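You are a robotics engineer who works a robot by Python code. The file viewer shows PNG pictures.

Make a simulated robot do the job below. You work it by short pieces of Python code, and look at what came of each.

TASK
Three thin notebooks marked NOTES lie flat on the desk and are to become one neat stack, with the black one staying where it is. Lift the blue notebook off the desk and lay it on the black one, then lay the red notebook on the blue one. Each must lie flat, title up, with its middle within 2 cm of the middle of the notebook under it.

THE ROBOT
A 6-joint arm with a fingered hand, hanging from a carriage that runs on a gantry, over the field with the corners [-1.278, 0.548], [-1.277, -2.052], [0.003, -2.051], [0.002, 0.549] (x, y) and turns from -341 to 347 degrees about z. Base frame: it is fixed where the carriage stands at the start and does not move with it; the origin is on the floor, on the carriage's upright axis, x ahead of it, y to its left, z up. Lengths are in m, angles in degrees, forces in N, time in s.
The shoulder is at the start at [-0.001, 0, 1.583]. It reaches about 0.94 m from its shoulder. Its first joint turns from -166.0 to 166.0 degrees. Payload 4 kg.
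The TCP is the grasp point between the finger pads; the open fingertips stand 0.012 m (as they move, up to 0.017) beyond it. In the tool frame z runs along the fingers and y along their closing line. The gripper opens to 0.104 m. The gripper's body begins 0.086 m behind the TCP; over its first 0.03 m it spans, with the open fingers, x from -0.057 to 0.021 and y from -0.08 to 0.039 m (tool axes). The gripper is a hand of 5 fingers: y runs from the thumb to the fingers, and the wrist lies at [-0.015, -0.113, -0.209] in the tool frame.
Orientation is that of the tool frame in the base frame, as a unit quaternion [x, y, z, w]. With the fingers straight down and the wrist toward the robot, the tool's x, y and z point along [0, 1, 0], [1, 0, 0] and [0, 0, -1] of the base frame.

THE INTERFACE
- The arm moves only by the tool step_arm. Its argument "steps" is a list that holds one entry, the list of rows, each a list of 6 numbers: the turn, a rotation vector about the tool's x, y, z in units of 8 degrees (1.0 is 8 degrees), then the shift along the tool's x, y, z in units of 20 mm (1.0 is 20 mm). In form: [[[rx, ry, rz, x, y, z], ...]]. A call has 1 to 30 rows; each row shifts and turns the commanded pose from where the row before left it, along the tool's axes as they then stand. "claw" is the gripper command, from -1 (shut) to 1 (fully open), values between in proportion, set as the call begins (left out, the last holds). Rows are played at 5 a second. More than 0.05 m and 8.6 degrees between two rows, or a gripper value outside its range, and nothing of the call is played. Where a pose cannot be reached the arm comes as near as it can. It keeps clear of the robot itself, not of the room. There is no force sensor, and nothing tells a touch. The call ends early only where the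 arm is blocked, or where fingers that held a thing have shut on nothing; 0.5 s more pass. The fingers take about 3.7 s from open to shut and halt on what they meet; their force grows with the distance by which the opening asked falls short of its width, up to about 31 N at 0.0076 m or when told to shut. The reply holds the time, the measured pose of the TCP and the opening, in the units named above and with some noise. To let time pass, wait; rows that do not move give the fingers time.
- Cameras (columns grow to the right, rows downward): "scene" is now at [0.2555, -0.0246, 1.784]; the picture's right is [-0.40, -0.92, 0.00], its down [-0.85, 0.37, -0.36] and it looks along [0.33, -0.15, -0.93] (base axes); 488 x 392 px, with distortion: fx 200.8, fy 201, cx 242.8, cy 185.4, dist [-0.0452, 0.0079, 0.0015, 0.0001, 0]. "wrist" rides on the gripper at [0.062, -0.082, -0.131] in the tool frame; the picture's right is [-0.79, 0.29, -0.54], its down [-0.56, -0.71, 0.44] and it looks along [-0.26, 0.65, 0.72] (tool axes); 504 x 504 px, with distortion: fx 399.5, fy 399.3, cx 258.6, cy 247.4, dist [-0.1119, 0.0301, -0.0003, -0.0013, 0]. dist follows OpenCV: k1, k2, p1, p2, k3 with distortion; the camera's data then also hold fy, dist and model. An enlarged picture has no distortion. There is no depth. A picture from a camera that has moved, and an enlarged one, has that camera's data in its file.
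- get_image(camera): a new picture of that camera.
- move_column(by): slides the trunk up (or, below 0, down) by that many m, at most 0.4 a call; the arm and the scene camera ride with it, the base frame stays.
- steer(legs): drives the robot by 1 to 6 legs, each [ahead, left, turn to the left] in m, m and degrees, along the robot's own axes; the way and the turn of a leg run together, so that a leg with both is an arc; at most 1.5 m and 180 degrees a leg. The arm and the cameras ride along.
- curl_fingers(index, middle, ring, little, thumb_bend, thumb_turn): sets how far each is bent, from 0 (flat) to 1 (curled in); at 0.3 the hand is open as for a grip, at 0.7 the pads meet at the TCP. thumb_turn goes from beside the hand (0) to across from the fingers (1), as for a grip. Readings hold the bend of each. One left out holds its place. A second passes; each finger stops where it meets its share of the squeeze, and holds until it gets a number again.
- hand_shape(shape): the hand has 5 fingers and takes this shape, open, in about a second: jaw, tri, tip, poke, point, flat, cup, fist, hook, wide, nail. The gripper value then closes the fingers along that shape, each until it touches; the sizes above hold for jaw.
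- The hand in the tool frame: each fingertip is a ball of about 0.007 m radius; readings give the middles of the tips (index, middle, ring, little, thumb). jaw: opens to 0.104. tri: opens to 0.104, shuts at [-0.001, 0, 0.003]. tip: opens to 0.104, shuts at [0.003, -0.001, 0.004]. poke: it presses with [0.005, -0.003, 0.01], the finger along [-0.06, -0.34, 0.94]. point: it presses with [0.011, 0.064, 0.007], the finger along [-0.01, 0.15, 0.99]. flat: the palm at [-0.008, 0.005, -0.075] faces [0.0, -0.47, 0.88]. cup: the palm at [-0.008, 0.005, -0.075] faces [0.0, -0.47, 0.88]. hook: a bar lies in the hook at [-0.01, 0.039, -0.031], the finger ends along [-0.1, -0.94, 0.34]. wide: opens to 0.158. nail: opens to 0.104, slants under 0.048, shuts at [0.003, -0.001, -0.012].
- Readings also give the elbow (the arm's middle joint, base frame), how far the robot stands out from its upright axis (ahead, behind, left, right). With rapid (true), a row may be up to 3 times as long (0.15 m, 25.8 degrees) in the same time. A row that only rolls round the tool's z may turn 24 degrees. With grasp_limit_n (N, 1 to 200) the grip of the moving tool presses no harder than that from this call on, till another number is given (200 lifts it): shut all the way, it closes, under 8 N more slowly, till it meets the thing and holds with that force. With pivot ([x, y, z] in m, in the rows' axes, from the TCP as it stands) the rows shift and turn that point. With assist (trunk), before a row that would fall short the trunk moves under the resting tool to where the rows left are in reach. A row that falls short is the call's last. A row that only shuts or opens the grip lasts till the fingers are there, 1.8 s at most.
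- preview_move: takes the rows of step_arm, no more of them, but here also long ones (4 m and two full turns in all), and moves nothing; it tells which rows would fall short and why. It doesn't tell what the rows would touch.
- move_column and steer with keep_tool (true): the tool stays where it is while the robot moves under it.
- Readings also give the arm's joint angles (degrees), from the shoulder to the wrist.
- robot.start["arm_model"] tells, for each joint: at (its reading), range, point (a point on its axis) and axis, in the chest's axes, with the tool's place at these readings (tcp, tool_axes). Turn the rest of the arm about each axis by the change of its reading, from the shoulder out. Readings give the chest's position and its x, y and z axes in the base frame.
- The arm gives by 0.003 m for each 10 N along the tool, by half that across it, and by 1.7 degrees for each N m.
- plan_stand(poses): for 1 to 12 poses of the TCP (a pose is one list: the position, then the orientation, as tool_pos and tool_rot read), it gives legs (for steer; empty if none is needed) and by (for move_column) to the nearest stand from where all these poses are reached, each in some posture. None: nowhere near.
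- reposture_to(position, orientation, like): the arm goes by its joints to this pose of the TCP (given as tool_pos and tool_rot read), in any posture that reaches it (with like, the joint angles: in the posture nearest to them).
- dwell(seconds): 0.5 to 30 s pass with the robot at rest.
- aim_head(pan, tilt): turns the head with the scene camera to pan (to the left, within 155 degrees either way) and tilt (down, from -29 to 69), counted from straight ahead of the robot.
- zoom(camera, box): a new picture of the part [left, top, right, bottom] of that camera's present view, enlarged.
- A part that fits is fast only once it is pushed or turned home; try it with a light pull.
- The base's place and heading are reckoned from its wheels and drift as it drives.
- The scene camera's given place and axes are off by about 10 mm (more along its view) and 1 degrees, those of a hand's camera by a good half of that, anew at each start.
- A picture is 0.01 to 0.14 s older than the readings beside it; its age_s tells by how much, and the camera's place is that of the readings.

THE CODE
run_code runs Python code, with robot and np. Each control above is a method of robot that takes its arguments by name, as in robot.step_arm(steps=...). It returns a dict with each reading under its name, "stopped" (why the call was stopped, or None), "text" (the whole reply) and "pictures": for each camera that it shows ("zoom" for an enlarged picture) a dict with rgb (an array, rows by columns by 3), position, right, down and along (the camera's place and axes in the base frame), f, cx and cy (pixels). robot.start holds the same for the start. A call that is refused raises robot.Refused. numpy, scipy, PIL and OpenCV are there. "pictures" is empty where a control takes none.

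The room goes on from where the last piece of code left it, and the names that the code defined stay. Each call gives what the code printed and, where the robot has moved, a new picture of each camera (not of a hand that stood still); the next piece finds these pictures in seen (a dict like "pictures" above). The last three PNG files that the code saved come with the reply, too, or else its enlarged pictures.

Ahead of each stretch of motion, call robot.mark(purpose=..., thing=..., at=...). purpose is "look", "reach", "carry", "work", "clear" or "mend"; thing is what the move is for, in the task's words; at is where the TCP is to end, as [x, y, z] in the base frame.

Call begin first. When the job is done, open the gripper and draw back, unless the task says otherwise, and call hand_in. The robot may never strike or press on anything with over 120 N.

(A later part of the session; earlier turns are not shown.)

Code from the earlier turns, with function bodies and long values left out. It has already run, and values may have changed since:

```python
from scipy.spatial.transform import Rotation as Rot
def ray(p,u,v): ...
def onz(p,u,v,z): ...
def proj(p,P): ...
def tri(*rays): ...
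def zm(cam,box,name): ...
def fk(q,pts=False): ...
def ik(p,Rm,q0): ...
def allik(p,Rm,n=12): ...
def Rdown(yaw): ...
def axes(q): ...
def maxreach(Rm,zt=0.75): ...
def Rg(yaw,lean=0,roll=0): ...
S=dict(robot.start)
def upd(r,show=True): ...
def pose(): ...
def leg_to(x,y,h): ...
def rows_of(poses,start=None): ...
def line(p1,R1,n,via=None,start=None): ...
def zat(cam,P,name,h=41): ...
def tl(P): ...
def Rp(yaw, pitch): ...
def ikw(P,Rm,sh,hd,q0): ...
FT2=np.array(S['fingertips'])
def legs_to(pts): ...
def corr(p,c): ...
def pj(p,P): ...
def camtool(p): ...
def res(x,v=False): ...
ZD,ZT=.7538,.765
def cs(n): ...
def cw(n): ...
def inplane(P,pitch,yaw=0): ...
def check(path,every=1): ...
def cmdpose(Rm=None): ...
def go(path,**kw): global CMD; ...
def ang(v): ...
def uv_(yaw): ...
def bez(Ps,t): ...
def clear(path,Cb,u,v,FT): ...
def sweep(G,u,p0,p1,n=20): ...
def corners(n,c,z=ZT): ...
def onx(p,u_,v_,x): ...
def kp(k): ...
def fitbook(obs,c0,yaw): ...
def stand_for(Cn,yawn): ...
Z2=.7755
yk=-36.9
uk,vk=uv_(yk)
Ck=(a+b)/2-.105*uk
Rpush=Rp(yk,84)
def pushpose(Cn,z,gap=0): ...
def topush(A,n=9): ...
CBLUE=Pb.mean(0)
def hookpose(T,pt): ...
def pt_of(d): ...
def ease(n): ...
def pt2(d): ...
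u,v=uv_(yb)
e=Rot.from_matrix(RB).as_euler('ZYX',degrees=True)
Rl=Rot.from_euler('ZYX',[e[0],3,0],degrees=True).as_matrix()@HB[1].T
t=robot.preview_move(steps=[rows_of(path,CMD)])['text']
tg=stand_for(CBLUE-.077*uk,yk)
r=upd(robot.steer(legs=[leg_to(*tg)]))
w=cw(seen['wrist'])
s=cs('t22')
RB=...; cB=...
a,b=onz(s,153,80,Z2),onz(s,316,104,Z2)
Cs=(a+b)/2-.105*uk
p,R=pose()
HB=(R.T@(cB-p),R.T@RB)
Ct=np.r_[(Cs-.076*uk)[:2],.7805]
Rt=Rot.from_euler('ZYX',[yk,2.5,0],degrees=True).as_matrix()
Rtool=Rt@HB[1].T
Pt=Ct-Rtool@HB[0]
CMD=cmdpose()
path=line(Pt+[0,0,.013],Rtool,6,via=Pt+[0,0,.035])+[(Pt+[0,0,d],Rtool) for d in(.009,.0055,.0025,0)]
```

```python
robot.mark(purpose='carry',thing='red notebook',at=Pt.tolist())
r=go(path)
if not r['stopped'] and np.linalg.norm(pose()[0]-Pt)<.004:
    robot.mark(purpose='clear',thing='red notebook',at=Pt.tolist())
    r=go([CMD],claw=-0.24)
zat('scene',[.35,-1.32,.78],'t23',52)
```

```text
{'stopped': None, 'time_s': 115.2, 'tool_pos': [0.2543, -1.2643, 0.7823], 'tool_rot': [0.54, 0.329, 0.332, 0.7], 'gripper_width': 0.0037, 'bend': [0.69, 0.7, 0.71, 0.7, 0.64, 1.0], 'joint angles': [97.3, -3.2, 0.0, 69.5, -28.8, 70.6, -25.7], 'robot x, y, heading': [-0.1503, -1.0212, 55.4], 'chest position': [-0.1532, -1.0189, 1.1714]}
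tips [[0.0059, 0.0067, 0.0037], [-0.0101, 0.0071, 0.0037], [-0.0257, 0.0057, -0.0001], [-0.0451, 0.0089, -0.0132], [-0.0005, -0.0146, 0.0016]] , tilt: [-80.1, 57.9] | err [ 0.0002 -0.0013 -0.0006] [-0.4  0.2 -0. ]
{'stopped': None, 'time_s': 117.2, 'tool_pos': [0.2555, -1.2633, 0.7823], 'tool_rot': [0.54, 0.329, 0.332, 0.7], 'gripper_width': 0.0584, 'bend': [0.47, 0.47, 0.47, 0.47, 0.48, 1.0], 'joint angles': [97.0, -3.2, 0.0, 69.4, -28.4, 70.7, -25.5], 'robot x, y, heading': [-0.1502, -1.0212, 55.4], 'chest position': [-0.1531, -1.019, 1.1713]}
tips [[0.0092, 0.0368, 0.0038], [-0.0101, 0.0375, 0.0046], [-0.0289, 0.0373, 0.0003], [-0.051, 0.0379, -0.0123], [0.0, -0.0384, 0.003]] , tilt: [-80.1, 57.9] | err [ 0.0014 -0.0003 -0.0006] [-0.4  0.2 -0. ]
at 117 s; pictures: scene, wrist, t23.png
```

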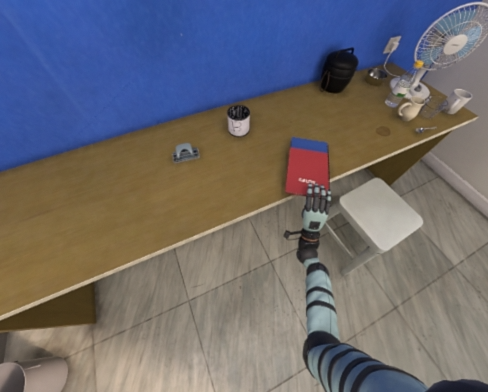

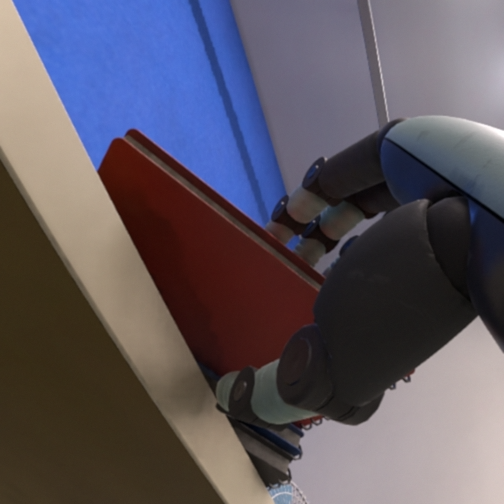

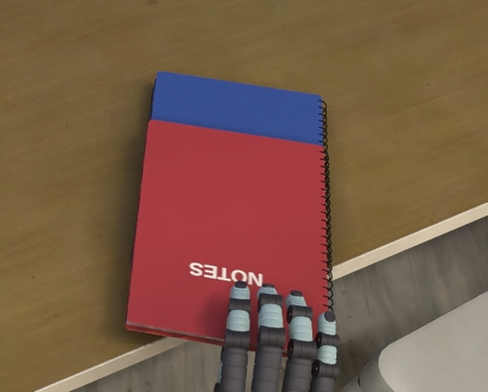

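```python
Z3=.786;s=cs('t23');FL,FR,NL=onz(s,149,118,Z3),onz(s,324,147,Z3),onz(s,124,321,Z3)
a,b=onz(s,158,71,Z2),onz(s,321,95,Z2);Cs=(a+b)/2-.105*uk
yb=ang(FL-NL);ub,vb=uv_(yb);Cb=(FR+NL)/2;print(Cs,Cb,yb,(Cb-Cs)@uk,(Cb-Cs)@vk,np.linalg.norm(FL-NL),np.linalg.norm(FL-FR))
MID=np.array([-.0005,.0422,.0039]);FT3=FT2+np.array([[0,.005,0]]*4+[[0,-.005,0]])
A=pushpose(Cb,.7808,.012);E=pushpose(Cs-.020*uk+.4*((Cb-Cs)@vk)*vk,.7808)
path=topush(A);cl=np.minimum(clear(path,Cb,ub,vb,FT2),clear(path,Cb,ub,vb,FT3));print(cl)
path+=[(A+(E-A)*t,Rpush) for t in np.linspace(0,1,10)[1:]];check(path,4)
t=robot.preview_move(steps=[rows_of(path,CMD)])['text'];print(t)
assert t.startswith('every') and cl.min()>.008 and abs((Cb-Cs)@vk)<.006 and abs(yb-yk)<3
robot.mark(purpose='work',thing='red notebook',at=pushpose(Cs,.7808).tolist())
r=go(path,claw=-0.11)
zat('scene',[.36,-1.33,.78],'t24',48)
```

```text
[ 0.3849 -1.3458  0.7755] [ 0.3275 -1.2999  0.786 ] -36.65646723223378 -0.07345694115453234 0.0021847987161798953 0.21225843495925056 0.1504363374023173
[0.0222 0.023  0.0251 0.0273 0.0287 0.0284 0.0253 0.0192 0.011 ]
0 [ 0.2385 -1.2507  0.7814] [ 93.  -9.   0.  76. -15.  68. -15.] 0.0
4 [ 0.2084 -1.2177  0.7574] [ 72. -17.   0.  84.  28.  59.  11.] 0.0
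8 [ 0.222  -1.2201  0.7392] [ 65. -16.   0.  84.  37.  50.  16.] 0.0
12 [ 0.2449 -1.238   0.7392] [ 71. -13.   0.  82.  29.  50.  12.] 0.0
16 [ 0.2678 -1.2559  0.7392] [75. -9.  0. 79. 24. 50.  9.] 0.0
17 [ 0.2735 -1.2604  0.7392] [76. -8.  0. 78. 22. 50.  9.] 0.0
every row is in reach
fingertips at the last pose, as now bent (base frame): [[0.286, -1.258, 0.776], [0.274, -1.273, 0.776], [0.259, -1.286, 0.776], [0.237, -1.296, 0.778], [0.273, -1.26, 0.701]]
{'stopped': None, 'time_s': 121.2, 'tool_pos': [0.2744, -1.2593, 0.7385], 'tool_rot': [0.663, 0.332, 0.3, 0.6], 'gripper_width': 0.0688, 'bend': [0.43, 0.43, 0.43, 0.43, 0.44, 0.99], 'joint angles': [75.1, -8.0, 0.0, 77.6, 23.2, 50.5, 9.1], 'robot x, y, heading': [-0.1502, -1.0212, 55.4], 'chest position': [-0.1532, -1.0189, 1.1713]}
tips [[0.0091, 0.0423, 0.0037], [-0.0103, 0.0435, 0.0036], [-0.0296, 0.0414, 0.0004], [-0.0513, 0.042, -0.012], [0.0002, -0.0429, 0.0029]] , tilt: [-80.1, 57.9] | err [ 0.0009  0.0011 -0.0007] [-0.3  0.1 -0. ]
at 121 s; pictures: scene, wrist, t24.png
```

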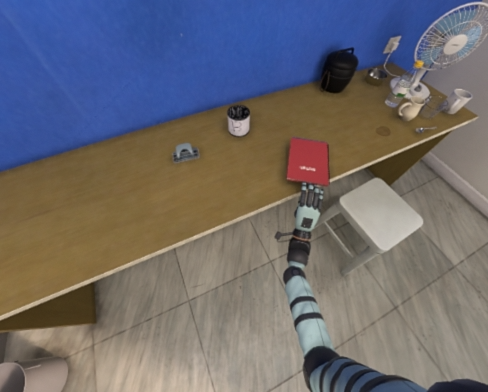

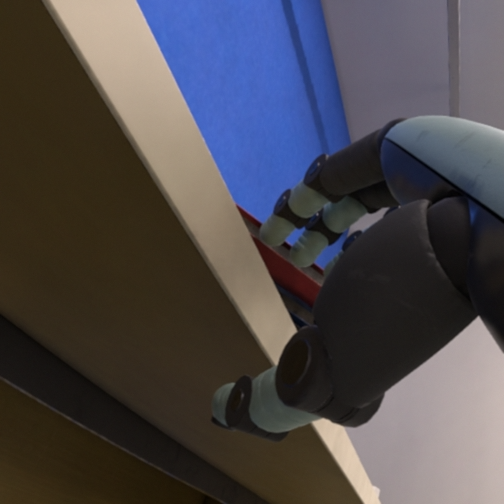

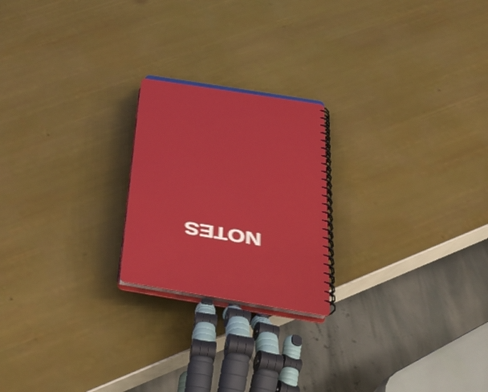

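```python
Pb=corners('t24',[(143,78),(327,106),(329,313),(118,281)],Z3);s=cs('t24')
a,b=onz(s,147,74,Z2),onz(s,324,101,Z2);print('blue',(a+b)/2-.105*uk)
Cb=Pb.mean(0);d=Cs-Cb;d[2]=0;print(d@uk,d@vk)
assert .008<d@uk<.026
E2=CMD[0]+uk*(d@uk+.001)+vk*np.clip(d@vk,-.0015,.0015)+[0,0,.0005]
r=go(line(E2,Rpush,4))
Pend=E2-.13*uk+[0,0,.03]
robot.mark(purpose='clear',thing='red notebook',at=Pend.tolist())
path=line(Pend,Rp(yk,80),10,via=E2-.08*uk);t=robot.preview_move(steps=[rows_of(path,CMD)])['text'];print(t)
assert t.startswith('every')
r=go(path,claw=0.4)
zat('scene',[.375,-1.34,.775],'t25',42)
```

```text
t24 [ 0.5025 -1.3368  0.4128 -1.4586  0.2467 -1.3344  0.3329 -1.2105] sides [0.1513 0.2074 0.1509 0.2116] mid [ 0.3737 -1.3351  0.786 ] yaw -36.7
blue [ 0.3854 -1.3469  0.7755]
0.015351041669848915 -0.001838319189219906
{'stopped': None, 'time_s': 122.5, 'tool_pos': [0.2861, -1.2723, 0.7409], 'tool_rot': [0.663, 0.332, 0.3, 0.6], 'gripper_width': 0.0689, 'bend': [0.43, 0.43, 0.43, 0.43, 0.44, 0.99], 'joint angles': [77.4, -5.8, 0.0, 75.8, 20.0, 50.4, 7.8], 'robot x, y, heading': [-0.1502, -1.0212, 55.4], 'chest position': [-0.1532, -1.019, 1.1713]}
tips [[0.0091, 0.0423, 0.0037], [-0.0106, 0.0422, 0.0044], [-0.0296, 0.0414, 0.0004], [-0.0513, 0.042, -0.012], [0.0002, -0.0429, 0.0029]] , tilt: [-80.1, 57.9] | err [ 0.0004 -0.0009  0.0012] [-0.3  0.1 -0. ]
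every row is in reach
fingertips at the last pose, as now bent (base frame): [[0.196, -1.193, 0.811], [0.185, -1.208, 0.811], [0.17, -1.221, 0.811], [0.147, -1.232, 0.813], [0.178, -1.19, 0.727]]
{'stopped': None, 'time_s': 125.0, 'tool_pos': [0.1833, -1.1934, 0.7686], 'tool_rot': [0.685, 0.341, 0.289, 0.576], 'gripper_width': 0.111, 'bend': [0.29, 0.28, 0.28, 0.25, 0.38, 0.97], 'joint angles': [52.5, -26.0, 0.0, 99.1, 47.5, 39.5, 14.1], 'robot x, y, heading': [-0.1502, -1.0212, 55.4], 'chest position': [-0.153, -1.019, 1.1713]}
tips [[0.0104, 0.0621, 0.0009], [-0.01, 0.0618, 0.0017], [-0.0311, 0.0623, -0.0011], [-0.056, 0.0583, -0.0202], [-0.0005, -0.0632, -0.0002]] , tilt: [-80.1, 57.9] | err [ 0.0015 -0.     -0.0011] [-0.2  0.   0.2]
at 125 s; pictures: scene, wrist, t25.png
```

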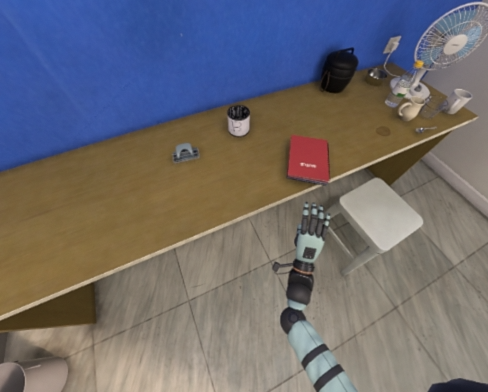

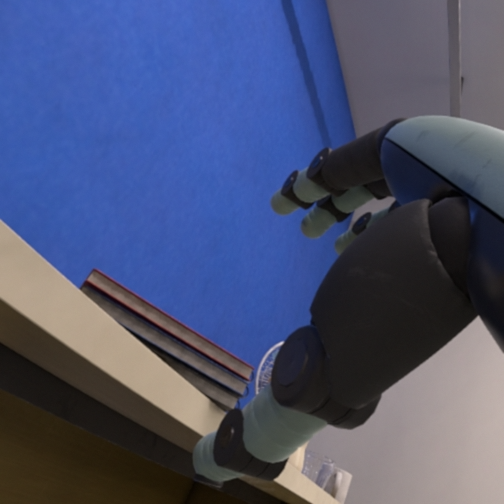

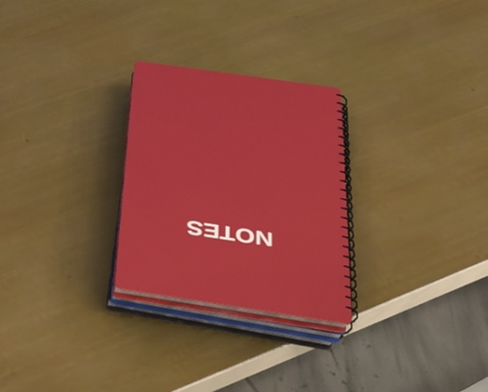

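```python
Pb=corners('t25',[(135,61),(341,88),(353,326),(114,286)],Z3)
print('red-blue',np.linalg.norm((Pb.mean(0)-Cs)[:2]),'blue-black',np.linalg.norm((Cs-Ck)[:2]),'black near-left now',onz(cs('t25'),107,307,ZD+.001),'at start [0.3469 -1.2236]')
zm('wrist',[70,240,270,440],'wend')
```

```text
t25 [ 0.516  -1.3447  0.4303 -1.4681  0.2563 -1.3459  0.3455 -1.2233] sides [0.1502 0.2126 0.1516 0.2093] mid [ 0.387  -1.3455  0.786 ] yaw -35.3
red-blue 0.0021120157645338924 blue-black 0.001421158253021388 black near-left now [ 0.349  -1.227   0.7548] at start [0.3469 -1.2236]
at 125 s; pictures: wend.png
```

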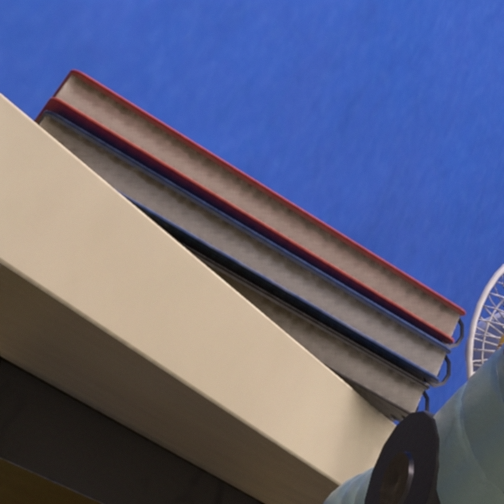

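Request:
hand_in()

```text
Handed in.
```

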